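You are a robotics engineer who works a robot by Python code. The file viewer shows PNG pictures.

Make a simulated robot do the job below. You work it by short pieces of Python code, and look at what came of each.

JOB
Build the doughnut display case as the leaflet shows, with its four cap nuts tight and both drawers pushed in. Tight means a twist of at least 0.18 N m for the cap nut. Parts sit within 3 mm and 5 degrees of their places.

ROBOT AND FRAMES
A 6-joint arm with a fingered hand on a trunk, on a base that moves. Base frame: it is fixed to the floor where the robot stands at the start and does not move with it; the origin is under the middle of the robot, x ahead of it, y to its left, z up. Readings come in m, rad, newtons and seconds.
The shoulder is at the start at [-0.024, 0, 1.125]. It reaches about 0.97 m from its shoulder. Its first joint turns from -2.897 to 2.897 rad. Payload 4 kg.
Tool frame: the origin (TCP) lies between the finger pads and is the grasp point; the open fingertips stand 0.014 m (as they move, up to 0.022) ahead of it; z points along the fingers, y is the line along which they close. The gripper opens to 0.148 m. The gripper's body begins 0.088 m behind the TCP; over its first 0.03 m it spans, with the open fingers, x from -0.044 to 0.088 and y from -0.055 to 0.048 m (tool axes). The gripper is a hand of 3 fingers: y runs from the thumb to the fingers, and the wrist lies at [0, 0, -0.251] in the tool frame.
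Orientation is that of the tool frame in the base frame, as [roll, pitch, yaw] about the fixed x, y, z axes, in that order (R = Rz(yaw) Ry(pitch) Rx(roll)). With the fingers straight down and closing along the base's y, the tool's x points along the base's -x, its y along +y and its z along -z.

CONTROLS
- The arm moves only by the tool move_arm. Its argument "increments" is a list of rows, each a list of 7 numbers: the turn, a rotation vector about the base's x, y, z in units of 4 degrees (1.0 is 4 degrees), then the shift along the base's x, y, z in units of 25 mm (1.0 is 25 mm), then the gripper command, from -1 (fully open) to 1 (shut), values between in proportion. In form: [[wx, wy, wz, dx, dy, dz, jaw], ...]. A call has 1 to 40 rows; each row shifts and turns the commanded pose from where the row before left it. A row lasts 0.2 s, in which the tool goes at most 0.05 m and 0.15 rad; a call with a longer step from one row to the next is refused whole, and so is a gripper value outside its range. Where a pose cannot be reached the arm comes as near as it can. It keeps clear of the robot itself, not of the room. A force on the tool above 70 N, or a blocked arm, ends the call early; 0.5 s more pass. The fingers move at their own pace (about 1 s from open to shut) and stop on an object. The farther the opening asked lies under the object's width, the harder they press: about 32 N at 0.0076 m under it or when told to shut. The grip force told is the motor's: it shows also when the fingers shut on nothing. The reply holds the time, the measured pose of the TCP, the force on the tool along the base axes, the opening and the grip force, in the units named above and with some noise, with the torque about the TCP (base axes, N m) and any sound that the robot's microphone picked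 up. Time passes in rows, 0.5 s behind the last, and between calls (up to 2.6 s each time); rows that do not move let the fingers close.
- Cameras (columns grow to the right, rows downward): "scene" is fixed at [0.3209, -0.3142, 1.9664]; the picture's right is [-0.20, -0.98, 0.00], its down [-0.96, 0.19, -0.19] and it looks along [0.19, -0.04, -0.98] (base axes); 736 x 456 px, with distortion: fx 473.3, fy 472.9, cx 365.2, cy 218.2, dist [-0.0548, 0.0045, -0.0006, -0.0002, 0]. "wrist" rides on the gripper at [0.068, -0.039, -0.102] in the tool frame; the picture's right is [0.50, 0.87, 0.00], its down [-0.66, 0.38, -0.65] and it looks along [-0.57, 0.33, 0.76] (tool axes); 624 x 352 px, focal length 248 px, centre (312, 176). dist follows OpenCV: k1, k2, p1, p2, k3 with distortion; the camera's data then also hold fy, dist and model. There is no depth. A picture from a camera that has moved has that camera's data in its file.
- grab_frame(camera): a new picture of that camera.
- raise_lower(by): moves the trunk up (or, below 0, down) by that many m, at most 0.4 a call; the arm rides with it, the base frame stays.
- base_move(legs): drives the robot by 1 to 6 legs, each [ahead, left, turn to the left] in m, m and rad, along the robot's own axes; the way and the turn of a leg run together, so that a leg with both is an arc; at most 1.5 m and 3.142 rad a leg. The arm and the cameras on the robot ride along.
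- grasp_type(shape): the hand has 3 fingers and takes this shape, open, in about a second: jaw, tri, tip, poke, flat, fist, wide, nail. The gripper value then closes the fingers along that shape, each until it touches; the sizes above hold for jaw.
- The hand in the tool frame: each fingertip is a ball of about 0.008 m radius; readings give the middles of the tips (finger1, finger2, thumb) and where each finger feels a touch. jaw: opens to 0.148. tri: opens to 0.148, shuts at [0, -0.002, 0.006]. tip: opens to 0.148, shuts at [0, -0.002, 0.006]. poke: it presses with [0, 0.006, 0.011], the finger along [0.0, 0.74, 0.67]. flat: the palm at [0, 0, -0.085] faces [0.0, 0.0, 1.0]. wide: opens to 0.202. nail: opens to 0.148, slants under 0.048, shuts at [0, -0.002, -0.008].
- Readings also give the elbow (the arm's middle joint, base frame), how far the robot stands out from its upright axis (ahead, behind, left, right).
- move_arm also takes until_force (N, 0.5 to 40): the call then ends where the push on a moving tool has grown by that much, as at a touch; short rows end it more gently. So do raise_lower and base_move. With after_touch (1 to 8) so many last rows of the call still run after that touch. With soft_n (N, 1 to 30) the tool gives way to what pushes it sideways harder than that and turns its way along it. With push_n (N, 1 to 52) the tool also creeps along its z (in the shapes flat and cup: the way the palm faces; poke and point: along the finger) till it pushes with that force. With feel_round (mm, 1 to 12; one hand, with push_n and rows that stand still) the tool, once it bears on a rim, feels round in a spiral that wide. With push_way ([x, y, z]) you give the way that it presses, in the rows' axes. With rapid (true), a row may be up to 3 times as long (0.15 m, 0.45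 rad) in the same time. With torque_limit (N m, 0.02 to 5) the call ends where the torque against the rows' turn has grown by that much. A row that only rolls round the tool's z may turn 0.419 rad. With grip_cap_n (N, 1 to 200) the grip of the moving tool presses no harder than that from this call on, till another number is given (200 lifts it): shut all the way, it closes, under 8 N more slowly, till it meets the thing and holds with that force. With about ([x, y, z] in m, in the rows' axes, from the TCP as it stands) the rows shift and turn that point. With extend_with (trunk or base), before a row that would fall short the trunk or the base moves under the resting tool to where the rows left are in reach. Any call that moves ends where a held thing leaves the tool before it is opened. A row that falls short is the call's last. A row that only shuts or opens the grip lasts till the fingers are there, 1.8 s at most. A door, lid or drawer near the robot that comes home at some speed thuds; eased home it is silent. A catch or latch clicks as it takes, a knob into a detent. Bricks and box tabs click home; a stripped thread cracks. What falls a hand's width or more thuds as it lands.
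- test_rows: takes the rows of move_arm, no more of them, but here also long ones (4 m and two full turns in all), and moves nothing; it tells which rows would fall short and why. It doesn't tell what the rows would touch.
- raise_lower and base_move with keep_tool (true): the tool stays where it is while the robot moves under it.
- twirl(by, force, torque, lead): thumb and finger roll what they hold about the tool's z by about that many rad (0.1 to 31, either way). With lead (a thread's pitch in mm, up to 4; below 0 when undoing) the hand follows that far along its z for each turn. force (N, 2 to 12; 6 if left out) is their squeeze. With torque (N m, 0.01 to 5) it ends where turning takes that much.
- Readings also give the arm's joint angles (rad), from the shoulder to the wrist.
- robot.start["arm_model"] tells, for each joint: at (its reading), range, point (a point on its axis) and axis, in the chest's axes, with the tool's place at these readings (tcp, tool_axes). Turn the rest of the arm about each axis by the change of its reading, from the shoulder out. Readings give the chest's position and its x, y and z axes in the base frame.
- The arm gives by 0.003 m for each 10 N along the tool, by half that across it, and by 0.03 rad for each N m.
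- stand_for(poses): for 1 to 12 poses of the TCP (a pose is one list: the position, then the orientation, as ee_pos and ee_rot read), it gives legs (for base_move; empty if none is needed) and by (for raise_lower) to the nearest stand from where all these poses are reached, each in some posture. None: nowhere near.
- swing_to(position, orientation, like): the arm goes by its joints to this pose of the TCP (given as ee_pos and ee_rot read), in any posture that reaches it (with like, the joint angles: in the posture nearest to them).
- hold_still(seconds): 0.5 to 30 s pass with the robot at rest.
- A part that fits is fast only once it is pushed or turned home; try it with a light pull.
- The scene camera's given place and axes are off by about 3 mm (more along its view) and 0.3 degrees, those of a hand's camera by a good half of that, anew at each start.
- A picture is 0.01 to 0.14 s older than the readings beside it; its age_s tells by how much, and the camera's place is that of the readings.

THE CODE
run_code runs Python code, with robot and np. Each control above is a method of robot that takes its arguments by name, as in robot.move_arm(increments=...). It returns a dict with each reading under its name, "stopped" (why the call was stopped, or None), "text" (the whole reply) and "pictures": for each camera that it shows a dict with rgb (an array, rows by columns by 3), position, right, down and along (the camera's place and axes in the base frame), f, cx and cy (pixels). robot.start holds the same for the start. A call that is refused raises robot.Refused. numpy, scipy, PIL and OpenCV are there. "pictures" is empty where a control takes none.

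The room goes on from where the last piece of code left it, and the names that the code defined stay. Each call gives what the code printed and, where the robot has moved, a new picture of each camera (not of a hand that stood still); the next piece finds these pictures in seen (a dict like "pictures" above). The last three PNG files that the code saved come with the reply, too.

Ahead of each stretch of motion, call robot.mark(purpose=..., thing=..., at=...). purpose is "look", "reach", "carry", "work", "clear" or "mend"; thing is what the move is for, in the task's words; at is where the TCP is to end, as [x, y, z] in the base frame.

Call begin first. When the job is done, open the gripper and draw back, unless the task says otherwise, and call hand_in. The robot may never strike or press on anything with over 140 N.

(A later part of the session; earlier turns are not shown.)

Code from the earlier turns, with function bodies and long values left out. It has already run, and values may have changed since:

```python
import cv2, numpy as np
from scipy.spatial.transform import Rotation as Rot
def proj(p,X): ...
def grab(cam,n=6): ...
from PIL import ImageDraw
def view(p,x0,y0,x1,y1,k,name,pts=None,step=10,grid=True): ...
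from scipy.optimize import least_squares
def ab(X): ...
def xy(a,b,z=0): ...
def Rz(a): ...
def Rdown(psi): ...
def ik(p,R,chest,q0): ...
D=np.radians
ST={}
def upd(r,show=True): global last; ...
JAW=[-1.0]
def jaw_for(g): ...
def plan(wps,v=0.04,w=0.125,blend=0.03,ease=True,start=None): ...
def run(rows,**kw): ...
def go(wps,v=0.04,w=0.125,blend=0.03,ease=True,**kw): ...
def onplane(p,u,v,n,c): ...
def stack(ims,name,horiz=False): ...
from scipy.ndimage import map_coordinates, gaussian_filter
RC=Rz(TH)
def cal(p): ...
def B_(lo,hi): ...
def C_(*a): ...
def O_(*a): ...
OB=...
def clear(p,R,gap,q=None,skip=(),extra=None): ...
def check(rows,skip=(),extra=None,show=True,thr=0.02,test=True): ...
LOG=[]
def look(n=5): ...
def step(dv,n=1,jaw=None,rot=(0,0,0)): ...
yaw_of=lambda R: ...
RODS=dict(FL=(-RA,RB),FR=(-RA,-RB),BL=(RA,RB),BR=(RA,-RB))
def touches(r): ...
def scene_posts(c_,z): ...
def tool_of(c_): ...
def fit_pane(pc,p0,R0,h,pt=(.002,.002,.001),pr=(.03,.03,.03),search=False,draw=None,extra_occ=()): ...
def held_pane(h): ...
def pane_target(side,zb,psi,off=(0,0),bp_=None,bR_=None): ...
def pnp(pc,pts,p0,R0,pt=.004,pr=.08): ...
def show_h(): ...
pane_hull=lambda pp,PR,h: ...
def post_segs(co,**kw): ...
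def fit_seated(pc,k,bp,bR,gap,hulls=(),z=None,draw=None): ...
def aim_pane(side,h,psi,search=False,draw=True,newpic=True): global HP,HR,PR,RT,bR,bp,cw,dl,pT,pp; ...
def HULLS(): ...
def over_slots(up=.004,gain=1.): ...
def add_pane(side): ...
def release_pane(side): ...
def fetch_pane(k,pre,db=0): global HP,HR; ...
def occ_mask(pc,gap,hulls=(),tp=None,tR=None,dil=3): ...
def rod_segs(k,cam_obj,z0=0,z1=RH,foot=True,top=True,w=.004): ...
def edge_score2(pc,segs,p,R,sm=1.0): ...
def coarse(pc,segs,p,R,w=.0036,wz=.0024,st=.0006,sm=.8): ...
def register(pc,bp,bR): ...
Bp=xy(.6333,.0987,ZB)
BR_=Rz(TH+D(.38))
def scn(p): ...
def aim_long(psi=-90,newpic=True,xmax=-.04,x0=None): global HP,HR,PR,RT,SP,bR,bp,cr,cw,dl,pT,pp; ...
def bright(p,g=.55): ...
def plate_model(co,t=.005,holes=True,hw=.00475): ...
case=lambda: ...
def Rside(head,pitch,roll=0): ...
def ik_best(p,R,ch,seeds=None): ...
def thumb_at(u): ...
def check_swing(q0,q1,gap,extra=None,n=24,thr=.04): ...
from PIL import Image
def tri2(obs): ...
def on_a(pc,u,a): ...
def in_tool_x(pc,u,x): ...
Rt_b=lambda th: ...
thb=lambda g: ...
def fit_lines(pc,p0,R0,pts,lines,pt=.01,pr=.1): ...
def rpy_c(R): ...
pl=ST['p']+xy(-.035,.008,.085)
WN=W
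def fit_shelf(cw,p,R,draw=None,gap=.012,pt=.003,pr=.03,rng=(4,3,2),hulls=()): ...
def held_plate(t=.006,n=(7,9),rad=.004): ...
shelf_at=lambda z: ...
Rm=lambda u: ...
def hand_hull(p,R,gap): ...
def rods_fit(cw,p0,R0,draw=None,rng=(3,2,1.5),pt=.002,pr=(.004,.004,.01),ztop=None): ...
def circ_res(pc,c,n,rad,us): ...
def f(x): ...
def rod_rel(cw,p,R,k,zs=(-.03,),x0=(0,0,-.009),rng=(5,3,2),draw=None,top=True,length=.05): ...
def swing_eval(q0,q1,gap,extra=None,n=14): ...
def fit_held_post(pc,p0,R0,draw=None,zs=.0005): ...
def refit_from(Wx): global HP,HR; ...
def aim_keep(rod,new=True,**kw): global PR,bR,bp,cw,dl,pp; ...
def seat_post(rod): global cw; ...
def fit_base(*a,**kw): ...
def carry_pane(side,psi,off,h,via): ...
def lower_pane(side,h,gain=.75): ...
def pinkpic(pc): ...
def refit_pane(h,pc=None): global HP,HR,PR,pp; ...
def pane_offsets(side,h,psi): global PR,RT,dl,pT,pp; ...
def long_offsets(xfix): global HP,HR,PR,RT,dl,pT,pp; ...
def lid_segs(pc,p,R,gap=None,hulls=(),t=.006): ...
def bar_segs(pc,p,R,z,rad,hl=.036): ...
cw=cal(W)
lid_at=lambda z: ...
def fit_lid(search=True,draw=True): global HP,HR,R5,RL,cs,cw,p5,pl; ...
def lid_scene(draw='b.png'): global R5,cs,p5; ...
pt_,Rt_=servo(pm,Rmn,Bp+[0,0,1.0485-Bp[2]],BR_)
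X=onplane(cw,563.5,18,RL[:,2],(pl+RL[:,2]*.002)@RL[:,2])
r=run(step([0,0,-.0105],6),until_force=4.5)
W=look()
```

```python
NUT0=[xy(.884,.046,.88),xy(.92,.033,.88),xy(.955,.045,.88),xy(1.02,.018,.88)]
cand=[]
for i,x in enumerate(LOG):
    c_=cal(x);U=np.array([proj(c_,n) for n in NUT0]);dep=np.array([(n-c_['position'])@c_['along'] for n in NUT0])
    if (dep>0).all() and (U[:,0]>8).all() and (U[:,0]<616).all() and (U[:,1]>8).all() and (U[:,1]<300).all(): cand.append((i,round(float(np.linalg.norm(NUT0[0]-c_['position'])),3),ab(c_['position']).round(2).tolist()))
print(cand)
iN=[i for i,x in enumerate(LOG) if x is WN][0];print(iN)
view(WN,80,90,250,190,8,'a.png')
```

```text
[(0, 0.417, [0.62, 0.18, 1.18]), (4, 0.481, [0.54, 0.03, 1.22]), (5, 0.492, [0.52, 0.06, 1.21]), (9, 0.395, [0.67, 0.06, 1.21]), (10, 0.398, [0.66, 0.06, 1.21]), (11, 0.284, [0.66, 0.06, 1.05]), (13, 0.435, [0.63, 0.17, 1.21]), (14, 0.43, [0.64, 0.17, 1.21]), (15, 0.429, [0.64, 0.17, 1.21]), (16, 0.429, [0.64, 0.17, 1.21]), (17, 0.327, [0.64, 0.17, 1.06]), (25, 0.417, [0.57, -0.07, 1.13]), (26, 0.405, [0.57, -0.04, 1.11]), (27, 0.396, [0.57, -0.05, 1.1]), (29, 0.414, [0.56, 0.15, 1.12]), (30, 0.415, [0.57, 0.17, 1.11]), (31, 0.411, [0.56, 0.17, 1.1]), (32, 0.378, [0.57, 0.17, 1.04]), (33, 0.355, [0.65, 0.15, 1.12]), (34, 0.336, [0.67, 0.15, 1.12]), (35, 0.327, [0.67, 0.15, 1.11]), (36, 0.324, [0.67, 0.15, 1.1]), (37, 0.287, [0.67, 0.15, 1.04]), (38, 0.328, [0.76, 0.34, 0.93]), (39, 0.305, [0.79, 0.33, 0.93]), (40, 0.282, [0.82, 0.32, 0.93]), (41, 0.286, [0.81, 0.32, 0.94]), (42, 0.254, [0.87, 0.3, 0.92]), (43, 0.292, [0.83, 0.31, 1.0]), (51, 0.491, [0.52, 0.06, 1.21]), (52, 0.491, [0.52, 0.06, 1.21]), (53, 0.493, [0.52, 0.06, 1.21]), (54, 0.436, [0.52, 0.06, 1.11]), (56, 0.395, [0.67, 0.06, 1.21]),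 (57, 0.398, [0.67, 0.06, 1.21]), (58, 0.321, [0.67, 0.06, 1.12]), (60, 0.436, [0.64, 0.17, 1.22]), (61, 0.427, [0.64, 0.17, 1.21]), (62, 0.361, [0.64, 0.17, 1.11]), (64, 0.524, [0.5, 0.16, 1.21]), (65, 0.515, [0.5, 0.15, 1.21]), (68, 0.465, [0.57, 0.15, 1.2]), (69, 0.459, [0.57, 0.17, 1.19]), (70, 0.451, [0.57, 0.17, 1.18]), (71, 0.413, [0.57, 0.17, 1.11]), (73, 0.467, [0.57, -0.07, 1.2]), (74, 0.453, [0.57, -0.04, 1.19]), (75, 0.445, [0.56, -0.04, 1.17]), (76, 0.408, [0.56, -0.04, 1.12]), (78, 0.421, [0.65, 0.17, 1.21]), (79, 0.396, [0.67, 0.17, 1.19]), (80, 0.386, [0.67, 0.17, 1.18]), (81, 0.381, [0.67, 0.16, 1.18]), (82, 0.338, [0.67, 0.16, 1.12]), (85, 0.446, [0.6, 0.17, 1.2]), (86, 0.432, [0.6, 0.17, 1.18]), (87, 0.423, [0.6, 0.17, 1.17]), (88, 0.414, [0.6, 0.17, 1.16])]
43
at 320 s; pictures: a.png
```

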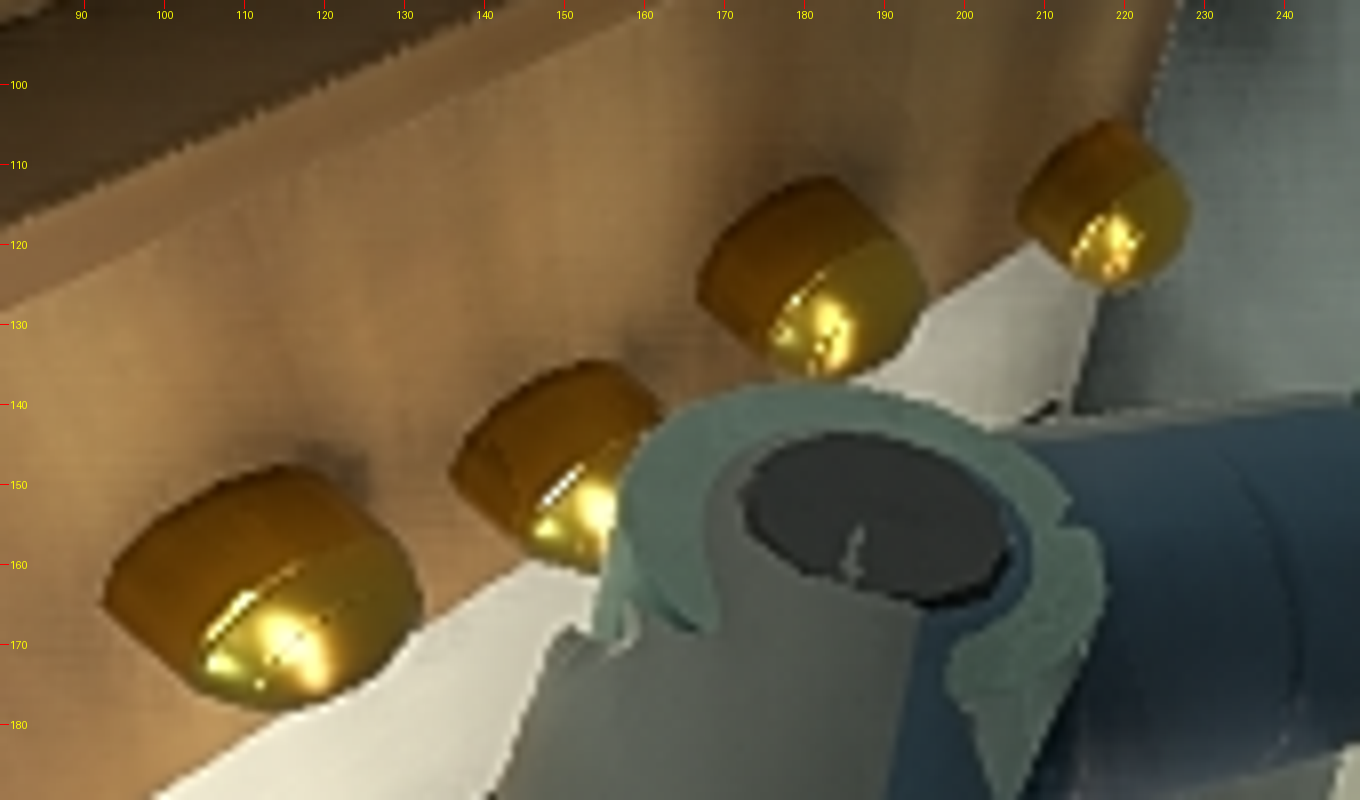

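```python
from scipy.spatial import ConvexHull
def nut_pts(r,h1,h2,n=48):
    an=np.arange(n)*2*np.pi/n;P=[]
    for rr,z in [(r,0),(r,h1)]+[(r*np.cos(t),h1+h2*np.sin(t)) for t in D(np.arange(15,90,15))]:
        P.append(np.stack([rr*np.cos(an),rr*np.sin(an),np.full(n,z)],1))
    return np.vstack(P)
def sil(pc,P):
    U=proj(pc,P);H=ConvexHull(U);return U[H.vertices],H.equations
def sil_obs(pc,P,rg,occ=None,minstr=3):
    V,E=sil(pc,P);g=pc['rgbf'];Hh,Ww=g.shape[:2];Vc=np.vstack([V,V[:1]]);s=np.r_[0,np.cumsum(np.linalg.norm(np.diff(Vc,axis=0),axis=1))];obs=[]
    for t in np.arange(0,s[-1],1.3):
        u=np.array([np.interp(t,s,Vc[:,0]),np.interp(t,s,Vc[:,1])]);n=E[np.argmax(E[:,:2]@u+E[:,2]),:2]
        if not(5<u[0]<Ww-6 and 5<u[1]<Hh-6) or (occ is not None and occ[int(u[1]+.5),int(u[0]+.5)]): continue
        ds=np.arange(-rg-1,rg+1.01,.25);tt=np.array([-n[1],n[0]])
        I=np.mean([np.stack([map_coordinates(g[...,c],[u[1]+ds*n[1]+o*tt[1],u[0]+ds*n[0]+o*tt[0]],order=1) for c in range(3)],1) for o in(-.5,0,.5)],0)
        gr=gaussian_filter(np.gradient(I[:,2]),1.5)*4      # brass has almost no blue: blue rises outward
        gw=gr*np.exp(-.5*(ds/(rg*1.3))**2);i=np.argmax(gw[4:-4])+4
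        if gr[i]<minstr: continue
        den=gr[i-1]-2*gr[i]+gr[i+1];dd=ds[i]+(np.clip(.125*(gr[i-1]-gr[i+1])/den,-.25,.25) if den<0 else 0);obs.append(u+n*dd)
    return np.array(obs).reshape(-1,2)
def sil_res(pc,P,O):
    V,E=sil(pc,P);return (O@E[:,:2].T+E[:,2]).max(1) if len(O) else np.zeros(0)
ids=[43,58,62,11,37,17];PC=[cal(LOG[i]) for i in ids];OC=[occ_mask(pc,.02,dil=1) for pc in PC]
x=np.r_[np.ravel([n[:2] for n in NUT0]),.871,.0115,.013,.006,np.zeros(3*len(PC))]
def model(x,j,ip): return nut_pts(*x[9:12])+np.r_[x[2*j:2*j+2],x[8]]+x[12+3*ip:15+3*ip]
for rg in(6,4,3,2):
    OBSN={}
    for ip,pc in enumerate(PC):
        for j in range(4):
            oc=OC[ip].copy()
            for k in range(4):
                if k!=j: cv2.fillConvexPoly(oc,sil(pc,model(x,k,ip))[0].astype(np.int32),1)
            OBSN[ip,j]=sil_obs(pc,model(x,j,ip),rg,oc)
    f=lambda x:np.r_[np.concatenate([sil_res(PC[ip],model(x,j,ip),O) for (ip,j),O in OBSN.items()])/.4,x[12:]/.0004,(x[8]-.871)/.001]
    r_=least_squares(f,x,loss='soft_l1',x_scale=.001);x=r_.x
print([ab(np.r_[x[2*j:2*j+2],x[8]]) for j in range(4)],x[9:12],np.median(np.abs(r_.fun))*.4,{k:len(v) for k,v in OBSN.items()})
def draw_sil(pc,Ps,k=6,pad=8):
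    Vs=[sil(pc,P)[0] for P in Ps];U=np.vstack(Vs);x0,y0=np.maximum(U.min(0)-pad,0).astype(int);x1,y1=(U.max(0)+pad).astype(int)
    im=Image.fromarray(pc['rgb']).crop((x0,y0,x1,y1)).resize((int((x1-x0)*k),int((y1-y0)*k)),Image.BICUBIC);d=ImageDraw.Draw(im)
    for V in Vs: d.line([tuple((q-[x0,y0]+.5)*k) for q in np.vstack([V,V[:1]])],fill=(255,0,0))
    return im
stack([draw_sil(PC[ip],[model(x,j,ip) for j in range(4)],5) for ip in(0,1,2)],'a.png',True)
```

```text
[array([0.8776, 0.0485, 0.8723]), array([0.9163, 0.0333, 0.8723]), array([0.9527, 0.0451, 0.8723]), array([1.0134, 0.0149, 0.8723])] [0.0123 0.01   0.0106] 0.1987458408356133 {(0, 0): 59, (0, 1): 0, (0, 2): 36, (0, 3): 39, (1, 0): 72, (1, 1): 56, (1, 2): 66, (1, 3): 59, (2, 0): 62, (2, 1): 59, (2, 2): 61, (2, 3): 58, (3, 0): 75, (3, 1): 59, (3, 2): 69, (3, 3): 68, (4, 0): 0, (4, 1): 0, (4, 2): 0, (4, 3): 0, (5, 0): 67, (5, 1): 63, (5, 2): 74, (5, 3): 70}
at 320 s; pictures: a.png
```

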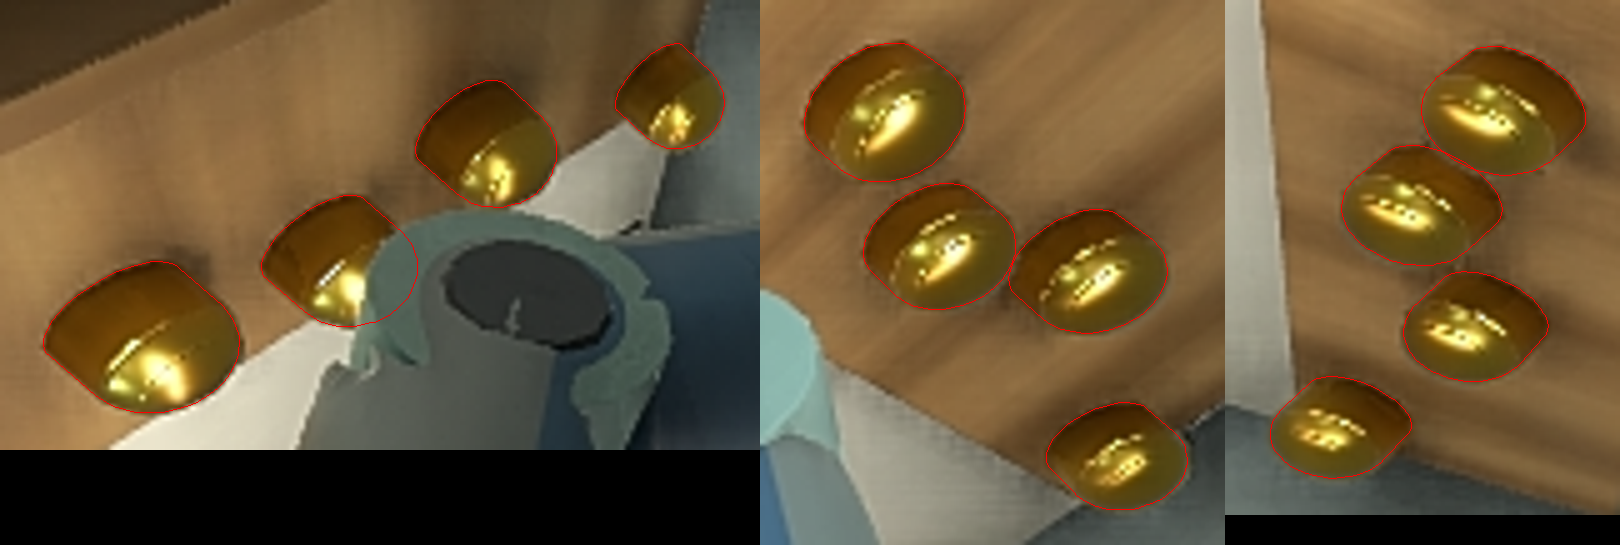

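```python
def nut_pts(r=.012,h1=.0135,h2=.007,n=48):
    an=np.arange(n)*2*np.pi/n;Rs_=(r*r+h2*h2)/(2*h2);P=[];t0=np.arcsin(min(1,r/Rs_))
    for rr,z in [(r,0),(r,h1)]+[(Rs_*np.sin(t),h1+h2-Rs_*(1-np.cos(t))) for t in t0*np.array([.85,.7,.55,.4,.25,.1])]:
        P.append(np.stack([rr*np.cos(an),rr*np.sin(an),np.full(n,z)],1))
    return np.vstack(P)
x[9:12]=[.012,.0135,.007]
for rg in(3,2):
    OBSN={}
    for ip,pc in enumerate(PC):
        for j in range(4):
            oc=OC[ip].copy()
            for k in range(4):
                if k!=j: cv2.fillConvexPoly(oc,sil(pc,model(x,k,ip))[0].astype(np.int32),1)
            OBSN[ip,j]=sil_obs(pc,model(x,j,ip),rg,oc)
    f=lambda x:np.r_[np.concatenate([sil_res(PC[ip],model(x,j,ip),O) for (ip,j),O in OBSN.items()])/.4,x[12:]/.0004,(x[8]-.8713)/.0003]
    r_=least_squares(f,x,loss='soft_l1',x_scale=.001);x=r_.x
print([ab(np.r_[x[2*j:2*j+2],x[8]]) for j in range(4)],x[9:12],np.median(np.abs(r_.fun))*.4)
NUT=[np.r_[x[2*j:2*j+2],x[8]] for j in range(4)];NP=x[9:12].copy()
for j,n in enumerate(NUT): A=ab(n);OB['nut%d'%j]=C_(A[0],A[1],.012,.87,.892)
A=ab(Bp);OB['lid']=O_((A[0],A[1],1.023),(.089,.125,.004),D(yaw_of(BR_)));OB['handle']=O_((A[0],A[1],1.05),(.0065,.057,.0235),0.)
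OB['wall']=B_((1.061,-2,0),(1.2,2,3));OB['tray2']=B_((.825,.0,.85),(1.031,.325,.8713))
ch_now=ST['ch'];print(ab(ch_now[0]),last['trunk travel left (down, up)'])
for fw in(.04,.06,.08,.10,.12):
    ST['ch']=(ch_now[0]+Rz(-.301)@[fw,0,0],ch_now[1]);out=[]
    for j,ps in((0,-111),(1,-72),(2,-90)):
        p=NUT[j]+[0,0,.016];R=Rdown(D(ps));q,e=ik(p,R,ST['ch'],np.array([-.05,1.,0,.8,0,1.2,0]));c_=clear(p,R,.034,q,skip=['nut%d'%j,'tray2','counter'])
        out.append((round(q[3],2),round(e,3),{k:round(v[0]*1e3) for k,v in c_.items() if v[0]<.04 and not k.startswith('nut')}))
    print(fw,out)
ST['ch']=ch_now
for j in(2,3): print(robot.stand_for(poses=[list(np.r_[NUT[j]+[0,0,.016],Rot.from_matrix(Rdown(D(-90))).as_euler('xyz')])]))
```

```text
[array([0.878 , 0.0482, 0.8718]), array([0.9167, 0.033 , 0.8718]), array([0.9532, 0.0449, 0.8718]), array([1.014 , 0.0146, 0.8718])] [0.0124 0.0109 0.01  ] 0.19759839876364538
[0.0994 0.0001 1.1289] [-0.275, 0.042]
0.04 [(np.float64(0.6), np.float64(0.0), {}), (np.float64(0.21), np.float64(0.015), {'rodFR': 23, 'rodBR': 39, 'setFR': 36, 'lid': 30, 'handle': -5}), (np.float64(0.21), np.float64(0.038), {'rodFR': 23, 'rodBR': 40, 'setFR': 35, 'railR': 39, 'lid': 28, 'handle': -8})]
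0.06 [(np.float64(0.82), np.float64(0.0), {'awning': 37}), (np.float64(0.21), np.float64(0.003), {'rodFR': 23, 'rodBR': 37, 'setFR': 36, 'setR1': 40, 'lid': 30, 'handle': -6}), (np.float64(0.21), np.float64(0.026), {'rodFR': 23, 'rodBR': 38, 'setFR': 36, 'railR': 39, 'lid': 29, 'handle': -8})]
0.08 [(np.float64(0.98), np.float64(0.0), {'awning': 23}), (np.float64(0.63), np.float64(0.0), {}), (np.float64(0.21), np.float64(0.013), {'rodFR': 26, 'rodBR': 38, 'setFR': 37, 'railR': 39, 'lid': 30, 'handle': -10})]
0.1 [(np.float64(1.12), np.float64(0.0), {'awning': 11}), (np.float64(0.84), np.float64(0.0), {'awning': 22}), (np.float64(0.21), np.float64(0.001), {'rodFR': 32, 'rodBR': 35, 'railR': 39, 'lid': 30, 'handle': -10})]
0.12 [(np.float64(1.24), np.float64(0.0), {'awning': 1}), (np.float64(1.0), np.float64(0.0), {'awning': 5}), (np.float64(0.66), np.float64(0.0), {'awning': 28, 'railR': 39})]
{'stopped': None, 'text': 'legs: None\nby: None', 'legs': None, 'by': None, 'pictures': {}}
{'stopped': None, 'text': 'legs: None\nby: None', 'legs': None, 'by': None, 'pictures': {}}
at 320 s; pictures: scene, wrist
```

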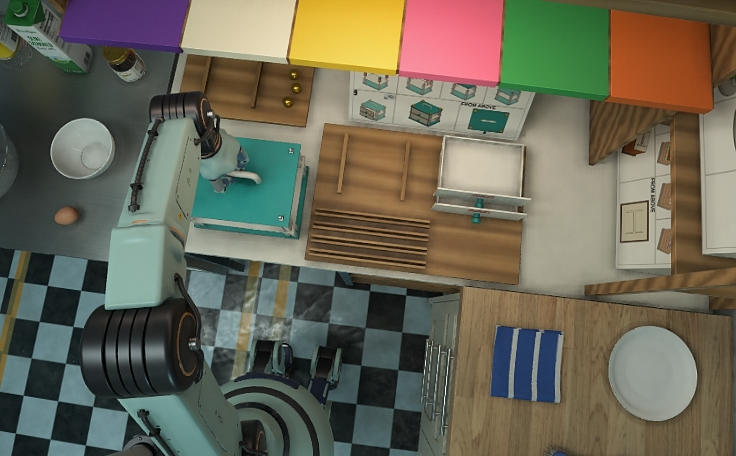

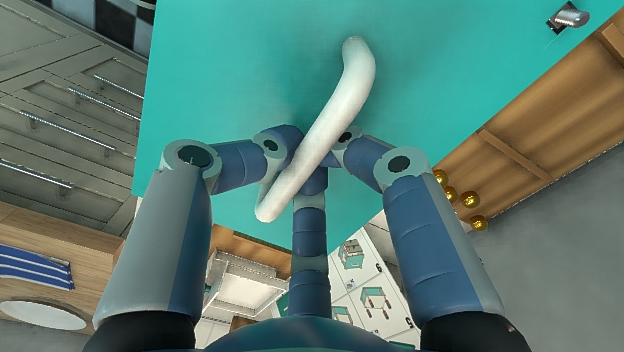

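```python
def probe(p,R=None):
    R=Rdown(D(-90)) if R is None else R
    row=np.r_[Rot.from_matrix(R@ST['R'].T).as_rotvec()/D(4),(p-ST['p'])/.025,JAW[0]]
    return robot.test_rows(increments=[[float(v) for v in row]])['text'].split('\nfingertips')[0]
for a_ in(.84,.86,.88,.90,.93,.96,1.0):
    print(a_,probe(xy(a_,.02,.888)))
print(last['text'])
print({k:(v if not isinstance(v,(dict,np.ndarray)) else type(v)) for k,v in robot.start.items() if k not in('text','pictures')})
```

```text
0.84 every row is in reach
0.86 would fall short: row 1 (row 1: the arm is stretched; short by 0.011 m and 0.0 rad; no clear posture reaches the last pose from here; it does with the base 0.1 m ahead and 0.0 to the left; it does with the tool turned by [-0.087, -0.244, 0.0] rad about the base axes; with extend_with the robot looks for a place from which the rows are in reach)
0.88 would fall short: row 1 (row 1: the arm is stretched; short by 0.038 m and 0.0 rad; no clear posture reaches the last pose from here; it does with the base 0.1 m ahead and 0.0 to the left; it does with the tool turned by [0.227, -0.471, 0.0] rad about the base axes; with extend_with the robot looks for a place from which the rows are in reach)
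0.9 would fall short: row 1 (row 1: the arm is stretched; short by 0.064 m and 0.0 rad; no clear posture reaches the last pose from here; it does with the base 0.1 m ahead and 0.0 to the left; it does with the tool turned by [-0.175, -0.489, 0.0] rad about the base axes; with extend_with the robot looks for a place from which the rows are in reach)
0.93 would fall short: row 1 (row 1: the arm is stretched; short by 0.1 m and 0.0 rad; no clear posture reaches the last pose from here; it does with the base 0.2 m ahead and 0.0 to the left; with extend_with the robot looks for a place from which the rows are in reach)
0.96 would fall short: row 1 (row 1: the arm is stretched; short by 0.135 m and 0.017 rad; no clear posture reaches the last pose from here; it does with the base 0.2 m ahead and 0.0 to the left; with extend_with the robot looks for a place from which the rows are in reach)
1.0 would fall short: row 1 (row 1: the arm is stretched; short by 0.18 m and 0.017 rad; no clear posture reaches the last pose from here; it does with the base 0.2 m ahead and 0.0 to the left; with extend_with the robot looks for a place from which the rows are in reach)
clock: 319.8
ee_pos: [0.6377, -0.1058, 1.0589]
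ee_rot: [-3.108, 0.019, 1.265]
ft_force: [-0.1, 1.0, -1.7]
ft_torque: [-0.02, 0.0, -0.02]
finger_gap: 0.0081
gripper_force: 31.8
shape: jaw
fingertips: [[0.0043, 0.002, 0.0046], [-0.0042, 0.0018, 0.004], [-0.0002, -0.0106, 0.0032]]
touch: [-, -, [-0.0003, -0.0095, -0.003]]
joint angles: [-0.19, 0.351, 0.0, 1.58, -0.04, 1.117, 0.215]
elbow: [0.3266, -0.0726, 1.4406]
joints allow a turn about the tool's z of: [2.793, -3.142]
trunk travel left (down, up): [-0.275, 0.042]
robot x, y, heading: [0.1425, -0.0446, -0.301]
stands out: [0.547, 0.278, 0.36, 0.26]
chest position: [0.0945, -0.0309, 1.1289]
chest axes: [[0.9467, -0.2938, -0.1323], [0.2964, 0.9551, 0.0], [0.1263, -0.0392, 0.9912]]
stops so far: 1
{'stopped': None, 'clock': 0.0, 'ee_pos': [0.1935, -0.411, 1.1264], 'ee_rot': [-3.141, 0.0, 3.141], 'ft_force': [-1.0, -0.5, 0.0], 'ft_torque': [-0.02, 0.0, 0.0], 'finger_gap': 0.1479, 'gripper_force': 0.0, 'shape': 'jaw', 'fingertips': [[0.071, 0.0408, 0.0059], [-0.0706, 0.0411, 0.006], [0.0005, -0.0821, 0.0059]], 'joint angles': [1.155, 0.201, 0.0, 1.714, 0.131, 1.176, -2.775], 'elbow': [0.0678, -0.1021, 1.4779], 'trunk travel left (down, up)': [-0.275, 0.042], 'robot x, y, heading': [-0.002, -0.0003, 0.002], 'stands out': [0.275, 0.278, 0.36, 0.503], 'chest position': [-0.0539, 0.0009, 1.1293], 'chest axes': [[0.9912, 0.0, -0.1322], [0.0, 1.0, 0.0], [0.1322, 0.0, 0.9912]], 'arm_model': <class 'dict'>}
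at 320 s; pictures: scene, wrist
```

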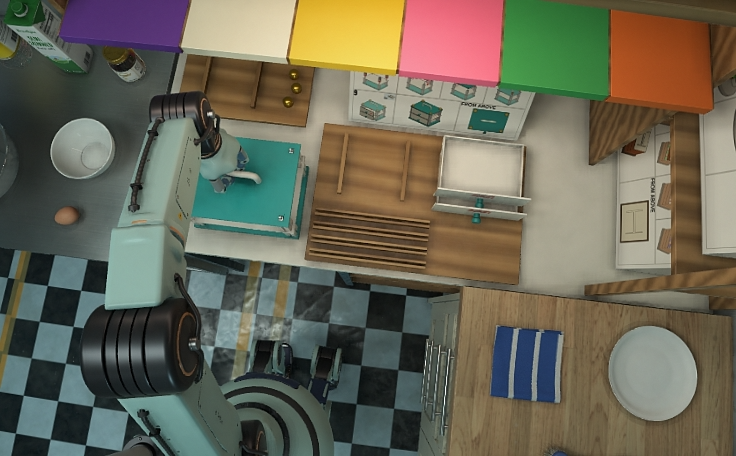

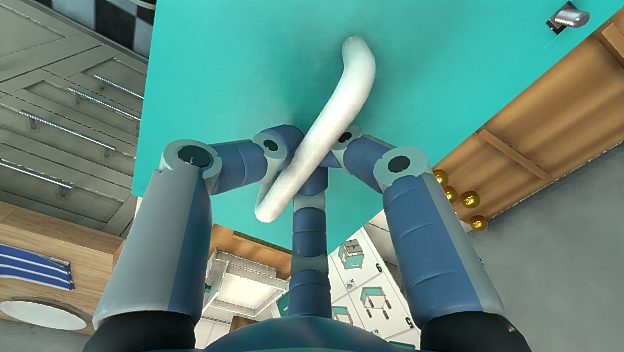

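```python
robot.mark(purpose='clear',thing='lid',at=list(xy(.66,.085,1.11)))
r=upd(robot.grasp_type(shape='tip'));JAW[0]=-1.;print(r['text'])
W=look();SP=grab('scene',8)
```

```text
t 320.7 stop None | ab [0.639  0.0986 1.0589] F [0.4, -0.6, 0.5] T [-0.03, 0.01, -0.02] gap 0.1371 grip 0.2
clock: 320.7
ee_pos: [0.6378, -0.1058, 1.0589]
ee_rot: [-3.11, 0.017, 1.265]
ft_force: [0.4, -0.6, 0.5]
ft_torque: [-0.03, 0.01, -0.02]
finger_gap: 0.1371
gripper_force: 0.2
shape: tip
fingertips: [[0.0663, 0.0381, 0.0073], [-0.0671, 0.0393, 0.0073], [0.0001, -0.0765, 0.0085]]
joint angles: [-0.19, 0.353, 0.0, 1.58, -0.04, 1.117, 0.215]
elbow: [0.3266, -0.0726, 1.4406]
trunk travel left (down, up): [-0.275, 0.042]
robot x, y, heading: [0.1425, -0.0446, -0.301]
stands out: [0.547, 0.278, 0.36, 0.26]
chest position: [0.0945, -0.031, 1.1289]
chest axes: [[0.9467, -0.2938, -0.1323], [0.2964, 0.9551, 0.0], [0.1263, -0.0392, 0.9912]]
stops so far: 1
cam in tool [ 0.0683 -0.0377 -0.1013] [-0.15 -0.15  0.02]
at 321 s; pictures: scene, wrist
```

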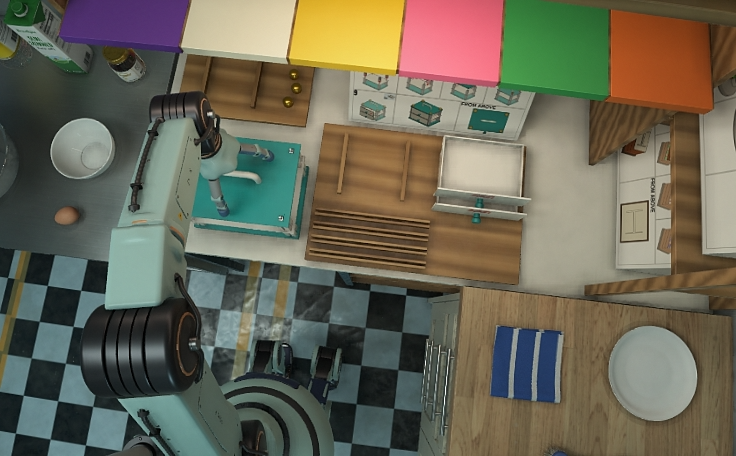

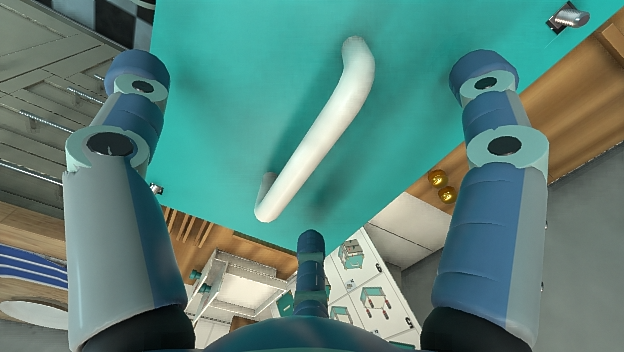

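```python
def Rlean(psi,t,az=0): return Rot.from_rotvec(xy(np.sin(D(az)),-np.cos(D(az)),0)*D(t)).as_matrix()@Rdown(D(psi))
print(Rlean(-90,30)[:,2]@RC)
wps=[(ST['p']+[0,0,.035],None,jaw_for(.11)),(xy(.665,.07,1.11),Rlean(-100,26),jaw_for(.038))]
rows=plan(wps,v=.025,blend=.015)
if check(rows,thr=.03):
    r=run(rows)
    robot.mark(purpose='reach',thing='cap nut',at=list(NUT[0]+[0,0,.0145]))
    r=upd(robot.base_move(legs=[[.075,0,0]]));print(r['robot x, y, heading'],ab(ST['ch'][0]),touches(r))
    W=look();SP=grab('scene',8)
```

```text
[ 0.5   -0.    -0.866]
rows 7 ik 0.0 q [-0.16  0.08  0.    1.9  -0.17  0.58  0.46] step 0.15 | every row is in reach | near: {'lid': (21, 'f1', 0), 'handle': (7, 'th', 4)}
t 322.7 stop None | ab [0.6643 0.072  1.1099] F [-0.5, -0.3, 0.7] T [0.0, -0.02, 0.03] gap 0.0476 grip 7.1
t 323.7 stop None | ab [0.7458 0.073  1.1077] F [0.1, -0.2, 0.6] T [-0.01, 0.06, 0.04] gap 0.038 grip 0.1
[0.2183, -0.0678, -0.304] [0.1818 0.0021 1.1295] ['fingertips: [[0.0231, 0.0126, 0.0054], [-0.0233, 0.0123, 0.0055], [0.0003, -0.0275, 0.006]]']
cam in tool [ 0.0694 -0.0385 -0.101 ] [-0.3   0.04 -0.04]
at 324 s; pictures: scene, wrist
```

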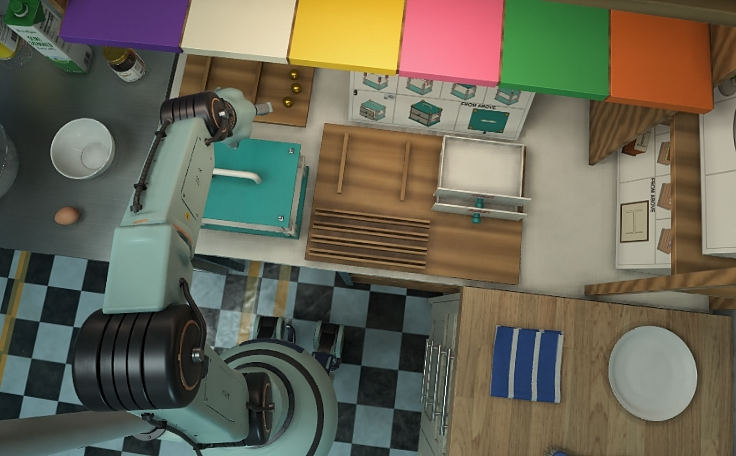

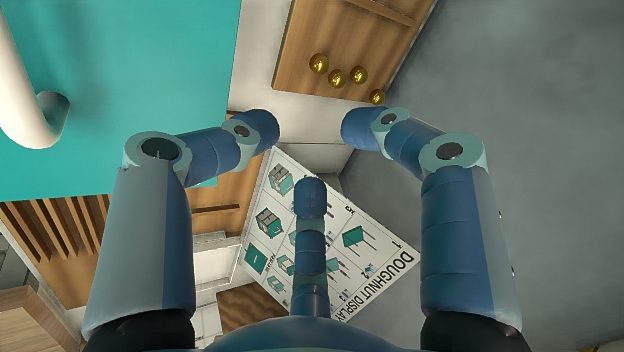

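```python
def path_q():
    q=ST['q'].copy();Q=[]
    for p,R in plan.poses: q,e=ik(p,R,ST['ch'],q);Q.append(q)
    Q=np.array(Q);print('min j6',Q[:,5].min().round(2),'min j4',Q[:,3].min().round(2),'j5',Q[:,4].min().round(2),Q[:,4].max().round(2),'j7',Q[:,6].min().round(2),Q[:,6].max().round(2));return Q
ZN=.0146
def nut_way(j,psi,t,az=0):
    R=Rlean(psi,t,az);c=NUT[j]+[0,0,.0088];b=ab(c)[1];a=ab(c)[0]
    lift=max(0,.5*.0205*np.sin(D(t))*1.0)
    pg=c-R[:,2]*(.0058+lift/np.cos(D(t)))
    return [(xy(.795,b+.012,1.045),Rlean(psi,max(30,t))),(xy(.815+.35*(a-.878),b+.004,.965),Rlean(psi,max(22,t))),(pg+xy(-.016,0,.024),Rlean(psi,max(10,t),az)),(pg+xy(-.004,0,.009),Rlean(psi,max(2,t),az)),(pg,R)]
wps=nut_way(0,-111,0)
rows=plan(wps,v=.026,w=.1,blend=.02);check(rows,thr=.035);Q=path_q()
```

```text
rows 13 ik 0.0 q [-0.05  0.94  0.    1.   -0.01  1.07  0.44] step 0.17 | every row is in reach | near: {'awning': (14, 'arm', 10), 'counter': (12, 'f1', 12), 'tray2': (1, 'f1', 12), 'shelf': (34, 'th', 7), 'setB1': (18, 'th', 4), 'nut0': (2, 'f1', 11), 'nut1': (16, 'f2', 12), 'nut2': (31, 'f1', 12), 'lid': (2, 'th', 4)}
min j6 0.35 min j4 1.0 j5 -0.23 -0.01 j7 0.44 0.68
at 324 s; pictures: scene, wrist
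```

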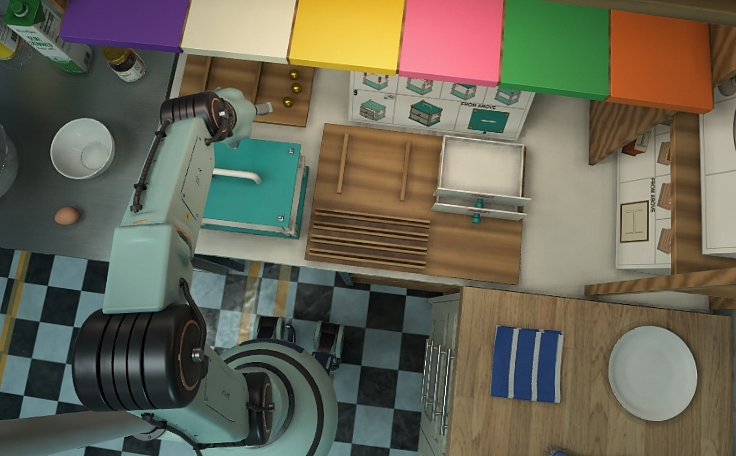

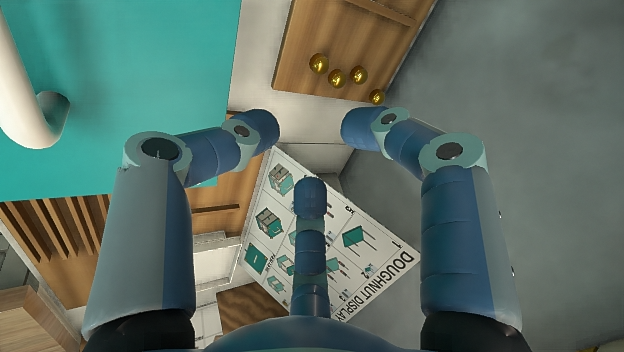

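```python
def nut_way(j,psi,t,az=0,g=.044):
    R=Rlean(psi,t,az);c=NUT[j]+[0,0,.0088];b=ab(c)[1];a=ab(c)[0]
    lift=.5*.0205*np.sin(D(t))
    pg=c-R[:,2]*(.0058+lift/np.cos(D(t)))
    return [(xy(.825,b+.012,1.055),Rlean(psi,33),jaw_for(g)),(xy(.852+.45*(a-.878),b+.004,.965),Rlean(psi,max(24,t+3))),(pg+xy(-.009,0,.026),Rlean(psi,max(12,t+1),az)),(pg+xy(-.002,0,.010),Rlean(psi,max(4,t),az)),(pg,R)]
wps=nut_way(0,-111,0)
rows=plan(wps,v=.024,w=.1,blend=.02);check(rows,thr=.035);Q=path_q()
```

```text
rows 14 ik 0.0 q [-0.05  0.94  0.    1.   -0.01  1.07  0.44] step 0.16 | every row is in reach | near: {'awning': (14, 'wrist', 6), 'counter': (12, 'f1', 13), 'tray2': (1, 'f1', 13), 'nut0': (8, 'f1', 11), 'nut1': (16, 'f2', 13), 'nut2': (31, 'f1', 13), 'lid': (31, 'th', 5)}
min j6 0.33 min j4 1.0 j5 -0.23 -0.01 j7 0.44 0.68
at 324 s; pictures: scene, wrist
```

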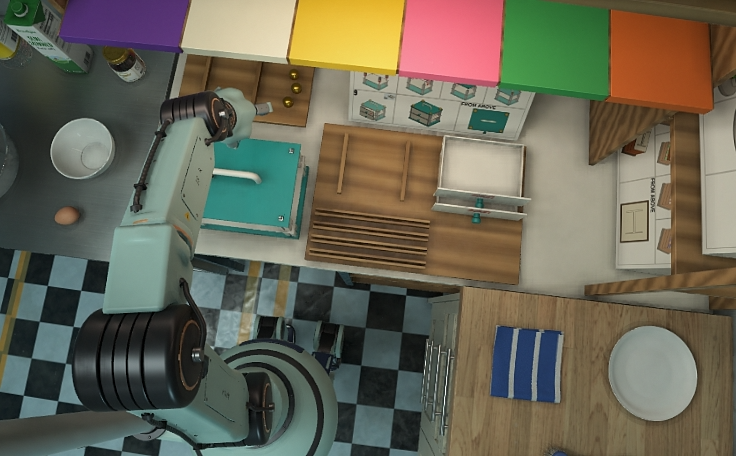

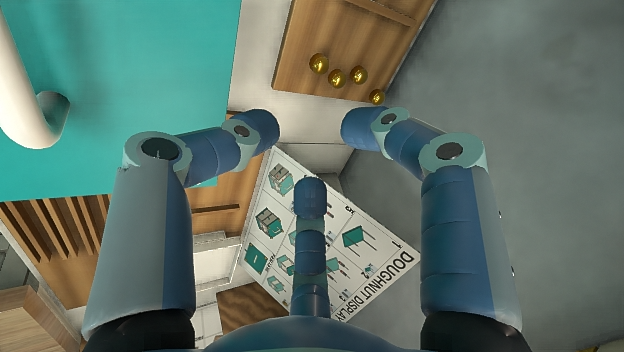

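```python
def nut_way(j,psi,t,az=0,g=.044):
    R=Rlean(psi,t,az);c=NUT[j]+[0,0,.0088];b=ab(c)[1];a=ab(c)[0]
    lift=.5*.0205*np.sin(D(t))
    pg=c-R[:,2]*(.0058+lift/np.cos(D(t)))
    return [(xy(.82,b+.012,1.055),Rlean(psi,33),jaw_for(g)),(xy(.846+.45*(a-.878),b+.004,.962),Rlean(psi,max(26,t+3))),(pg+xy(-.009,0,.025),Rlean(psi,max(15,t+1),az)),(pg+xy(-.002,0,.010),Rlean(psi,max(5,t),az)),(pg,R)]
wps=nut_way(0,-111,0);pg,Rg=wps[-1];wps[-1]=(pg+[0,0,.004],Rg)
rows=plan(wps,v=.024,w=.1,blend=.02)
ok=check(rows,thr=.035);Q=path_q();print([round(clear(p,R,.044,q)['awning'][0]*1e3) for (p,R),q in zip(plan.poses,Q)])
if ok:
    r=run(rows);W=look()
```

```text
rows 15 ik 0.0 q [-0.05  0.93  0.    1.   -0.01  1.07  0.44] step 0.16 | every row is in reach | near: {'awning': (17, 'arm', 11), 'counter': (16, 'f1', 14), 'tray2': (5, 'f1', 14), 'nut0': (8, 'f1', 12), 'nut1': (16, 'f2', 14), 'nut2': (31, 'f1', 14), 'lid': (26, 'th', 5)}
min j6 0.32 min j4 1.0 j5 -0.25 -0.01 j7 0.44 0.7
[37, 42, 38, 36, 28, 23, 24, 32, 34, 27, 24, 17, 17, 18, 20]
t 327.9 stop None | ab [0.8754 0.0482 0.8922] F [0.4, 0.8, 0.2] T [0.0, 0.01, -0.01] gap 0.0441 grip 0.0
cam in tool [ 0.0673 -0.0402 -0.1022] [-0.24 -0.    0.12]
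at 328 s; pictures: scene, wrist
```

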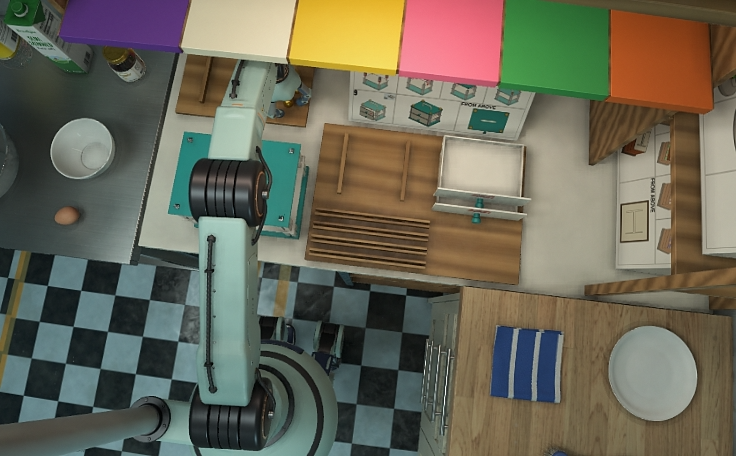

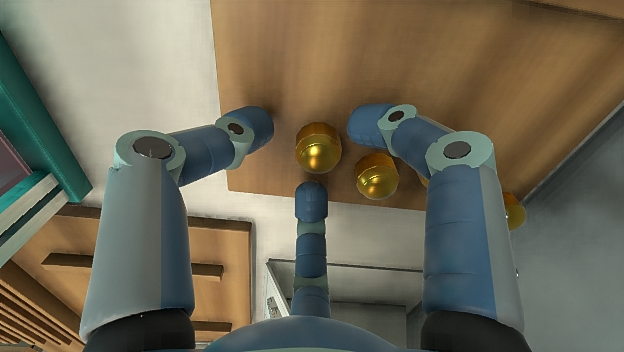

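```python
cw=cal(W);tp,tR=tool_of(cw)
view(np.clip((W['rgbf']/255)**.7*300,0,255).astype(np.uint8),280,105,410,210,9,'a.png')
def fit_nut(pc,p0,R0,gap,pt=(.003,.003,.001),pr=.001,rng=(6,4,3,2),draw=None,occ=None,minstr=2.5):
    P=nut_pts(*NP);x=np.zeros(5);pt=np.broadcast_to(pt,3)
    occ=occ_mask(pc,gap,dil=0) if occ is None else occ
    pose=lambda x:(p0+x[:3],Rot.from_rotvec([x[3],x[4],0]).as_matrix()@R0)
    pts=lambda x:P@pose(x)[1].T+pose(x)[0]
    for rg in rng:
        O=sil_obs(pc,pts(x),rg,occ,minstr)
        r_=least_squares(lambda x:np.r_[sil_res(pc,pts(x),O)/.4,x[:3]/pt,x[3:]/pr],x,loss='soft_l1',x_scale=[.001]*3+[.01]*2);x=r_.x
    fit_nut.info=(len(O),round(float(np.median(np.abs(r_.fun[:len(O)]))*.4),2))
    if draw:
        im=draw_sil(pc,[pts(x)],9,pad=12);im.save(draw)
    return pose(x)
n_,_=fit_nut(cw,NUT[0],np.eye(3),.044,draw='b.png');print(ab(n_),fit_nut.info,'in tool',tR.T@(n_-tp)*1e3,'tool',ab(tp))
```

```text
[0.878  0.0479 0.8719] (118, 0.28) in tool [ 2.4132  2.8929 20.9051] tool [0.8744 0.0468 0.8928]
at 328 s; pictures: a.png, b.png
```

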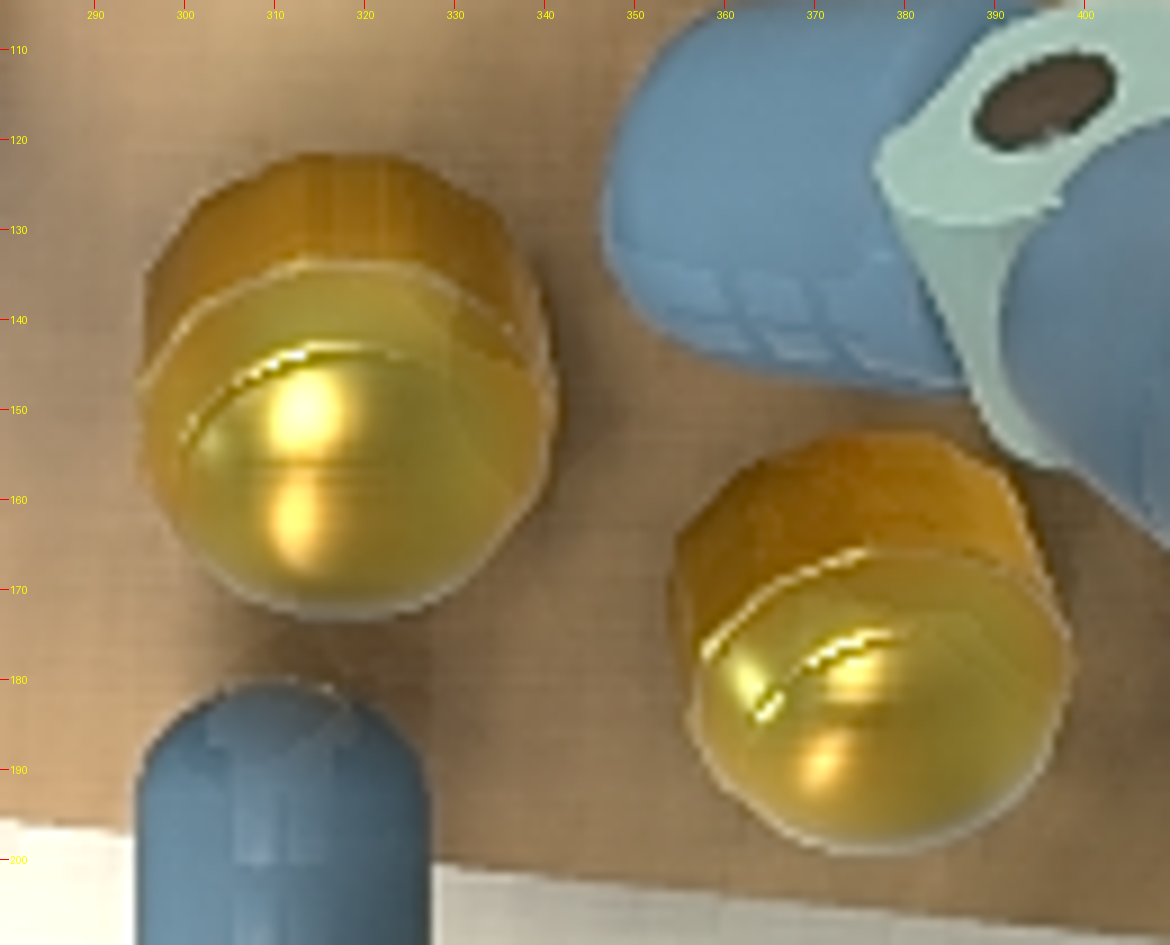

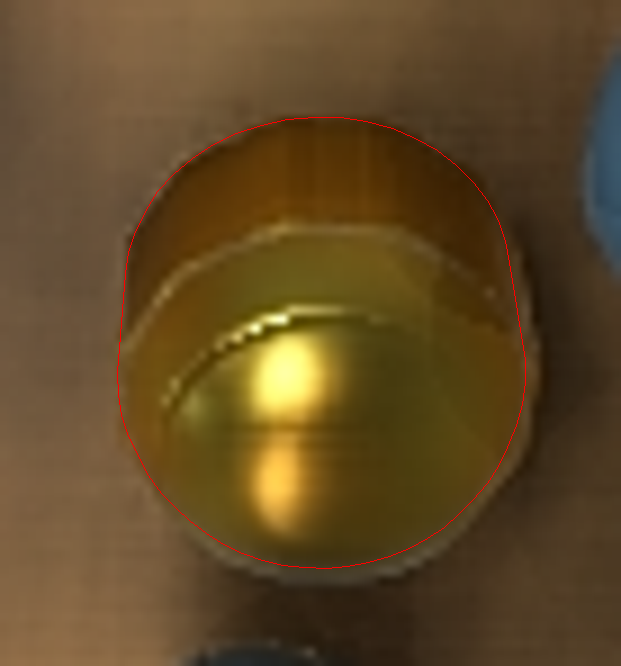

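```python
C0=[(296,135),(302.5,127),(313,121.7),(323,122),(333.5,127),(338,135)];C1=[(295,147.5),(301,139.5),(312,134),(324,134.3),(333,139),(341,147),(340.5,158)];C2=[(300,152.5),(305,147),(315,143.2),(325,144),(333,149)];C3=[(316,173.3),(305,170),(330,169.5),(298,163),(337,163.5)]
def prof_pts(r,h1,r2,h2,h3,n=48):
    an=np.arange(n)*2*np.pi/n;hh=h3-h2;Rs_=(r2*r2+hh*hh)/(2*hh);t0=np.arcsin(min(1,r2/Rs_))
    return np.vstack([np.stack([rr*np.cos(an),rr*np.sin(an),np.full(n,z)],1) for rr,z in [(r,0),(r,h1),(r2,h2)]+[(Rs_*np.sin(t),h3-Rs_*(1-np.cos(t))) for t in t0*np.array([.85,.7,.55,.4,.25,.1])]])
def f(x):
    c=np.r_[x[:2],.8716];e=[]
    for C,rr,z in((C0,x[2],0),(C1,x[2],x[3]),(C2,x[4],x[5])): e+=circ_res(cw,c+[0,0,z],np.array([0,0,1.]),rr,C)
    return np.r_[e,sil_res(cw,prof_pts(*x[2:7])+c,np.array(C3,float))/.3,(x[6]-.021)/.001]
r_=least_squares(f,np.r_[n_[:2],.0125,.011,.011,.016,.021],x_scale=.001);print(r_.fun.round(1),ab(np.r_[r_.x[:2],0]),r_.x[2:]*1e3)
NPR=r_.x[2:].copy();nc=np.r_[r_.x[:2],.8716];print('in tool',tR.T@(nc-tp)*1e3)
```

```text
[ 0.2 -2.4  0.8  0.3  1.4 -1.9  0.4  0.1  1.6 -0.  -3.5  3.1  1.1  1.   0.4 -0.2 -0.2 -0.9 -0.4  0.8 -0.6 -1.7 -0.   0. ] [0.8783 0.0474 0.    ] [12.8363 12.7005 10.126  17.0993 21.    ]
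in tool [ 1.9901  3.3469 21.2351]
at 328 s; pictures: none, as the robot has not moved
```

```python
d=nc-tp;d[2]=-.006
r=run(step(d*.7,1,jaw=jaw_for(.040))+step(d*.3,1,jaw=jaw_for(.036))+step([0,0,0],1,jaw=jaw_for(.034))+step([0,0,0],3,jaw=jaw_for(.012)),grip_cap_n=12);print(touches(r))
W=look();cw=cal(W);tp,tR=tool_of(cw)
view(np.clip((W['rgbf']/255)**.7*300,0,255).astype(np.uint8),255,100,375,210,9,'a.png')
```

```text
t 329.7 stop None | ab [0.8779 0.0484 0.8863] F [-0.1, 0.6, -0.5] T [0.02, -0.03, 0.0] gap 0.029 grip 12.0
['fingertips: [[0.0135, 0.009, 0.0027], [-0.0145, 0.008, 0.0045], [-0.0003, -0.0195, 0.0037]]', 'touch: [[0.0107, 0.0046, 0.0026], [-0.0109, 0.0042, 0.0045], [0.0003, -0.0139, 0.0033]]']
cam in tool [ 0.0691 -0.0413 -0.102 ] [-0.16 -0.07  0.04]
at 330 s; pictures: scene, wrist, a.png
```

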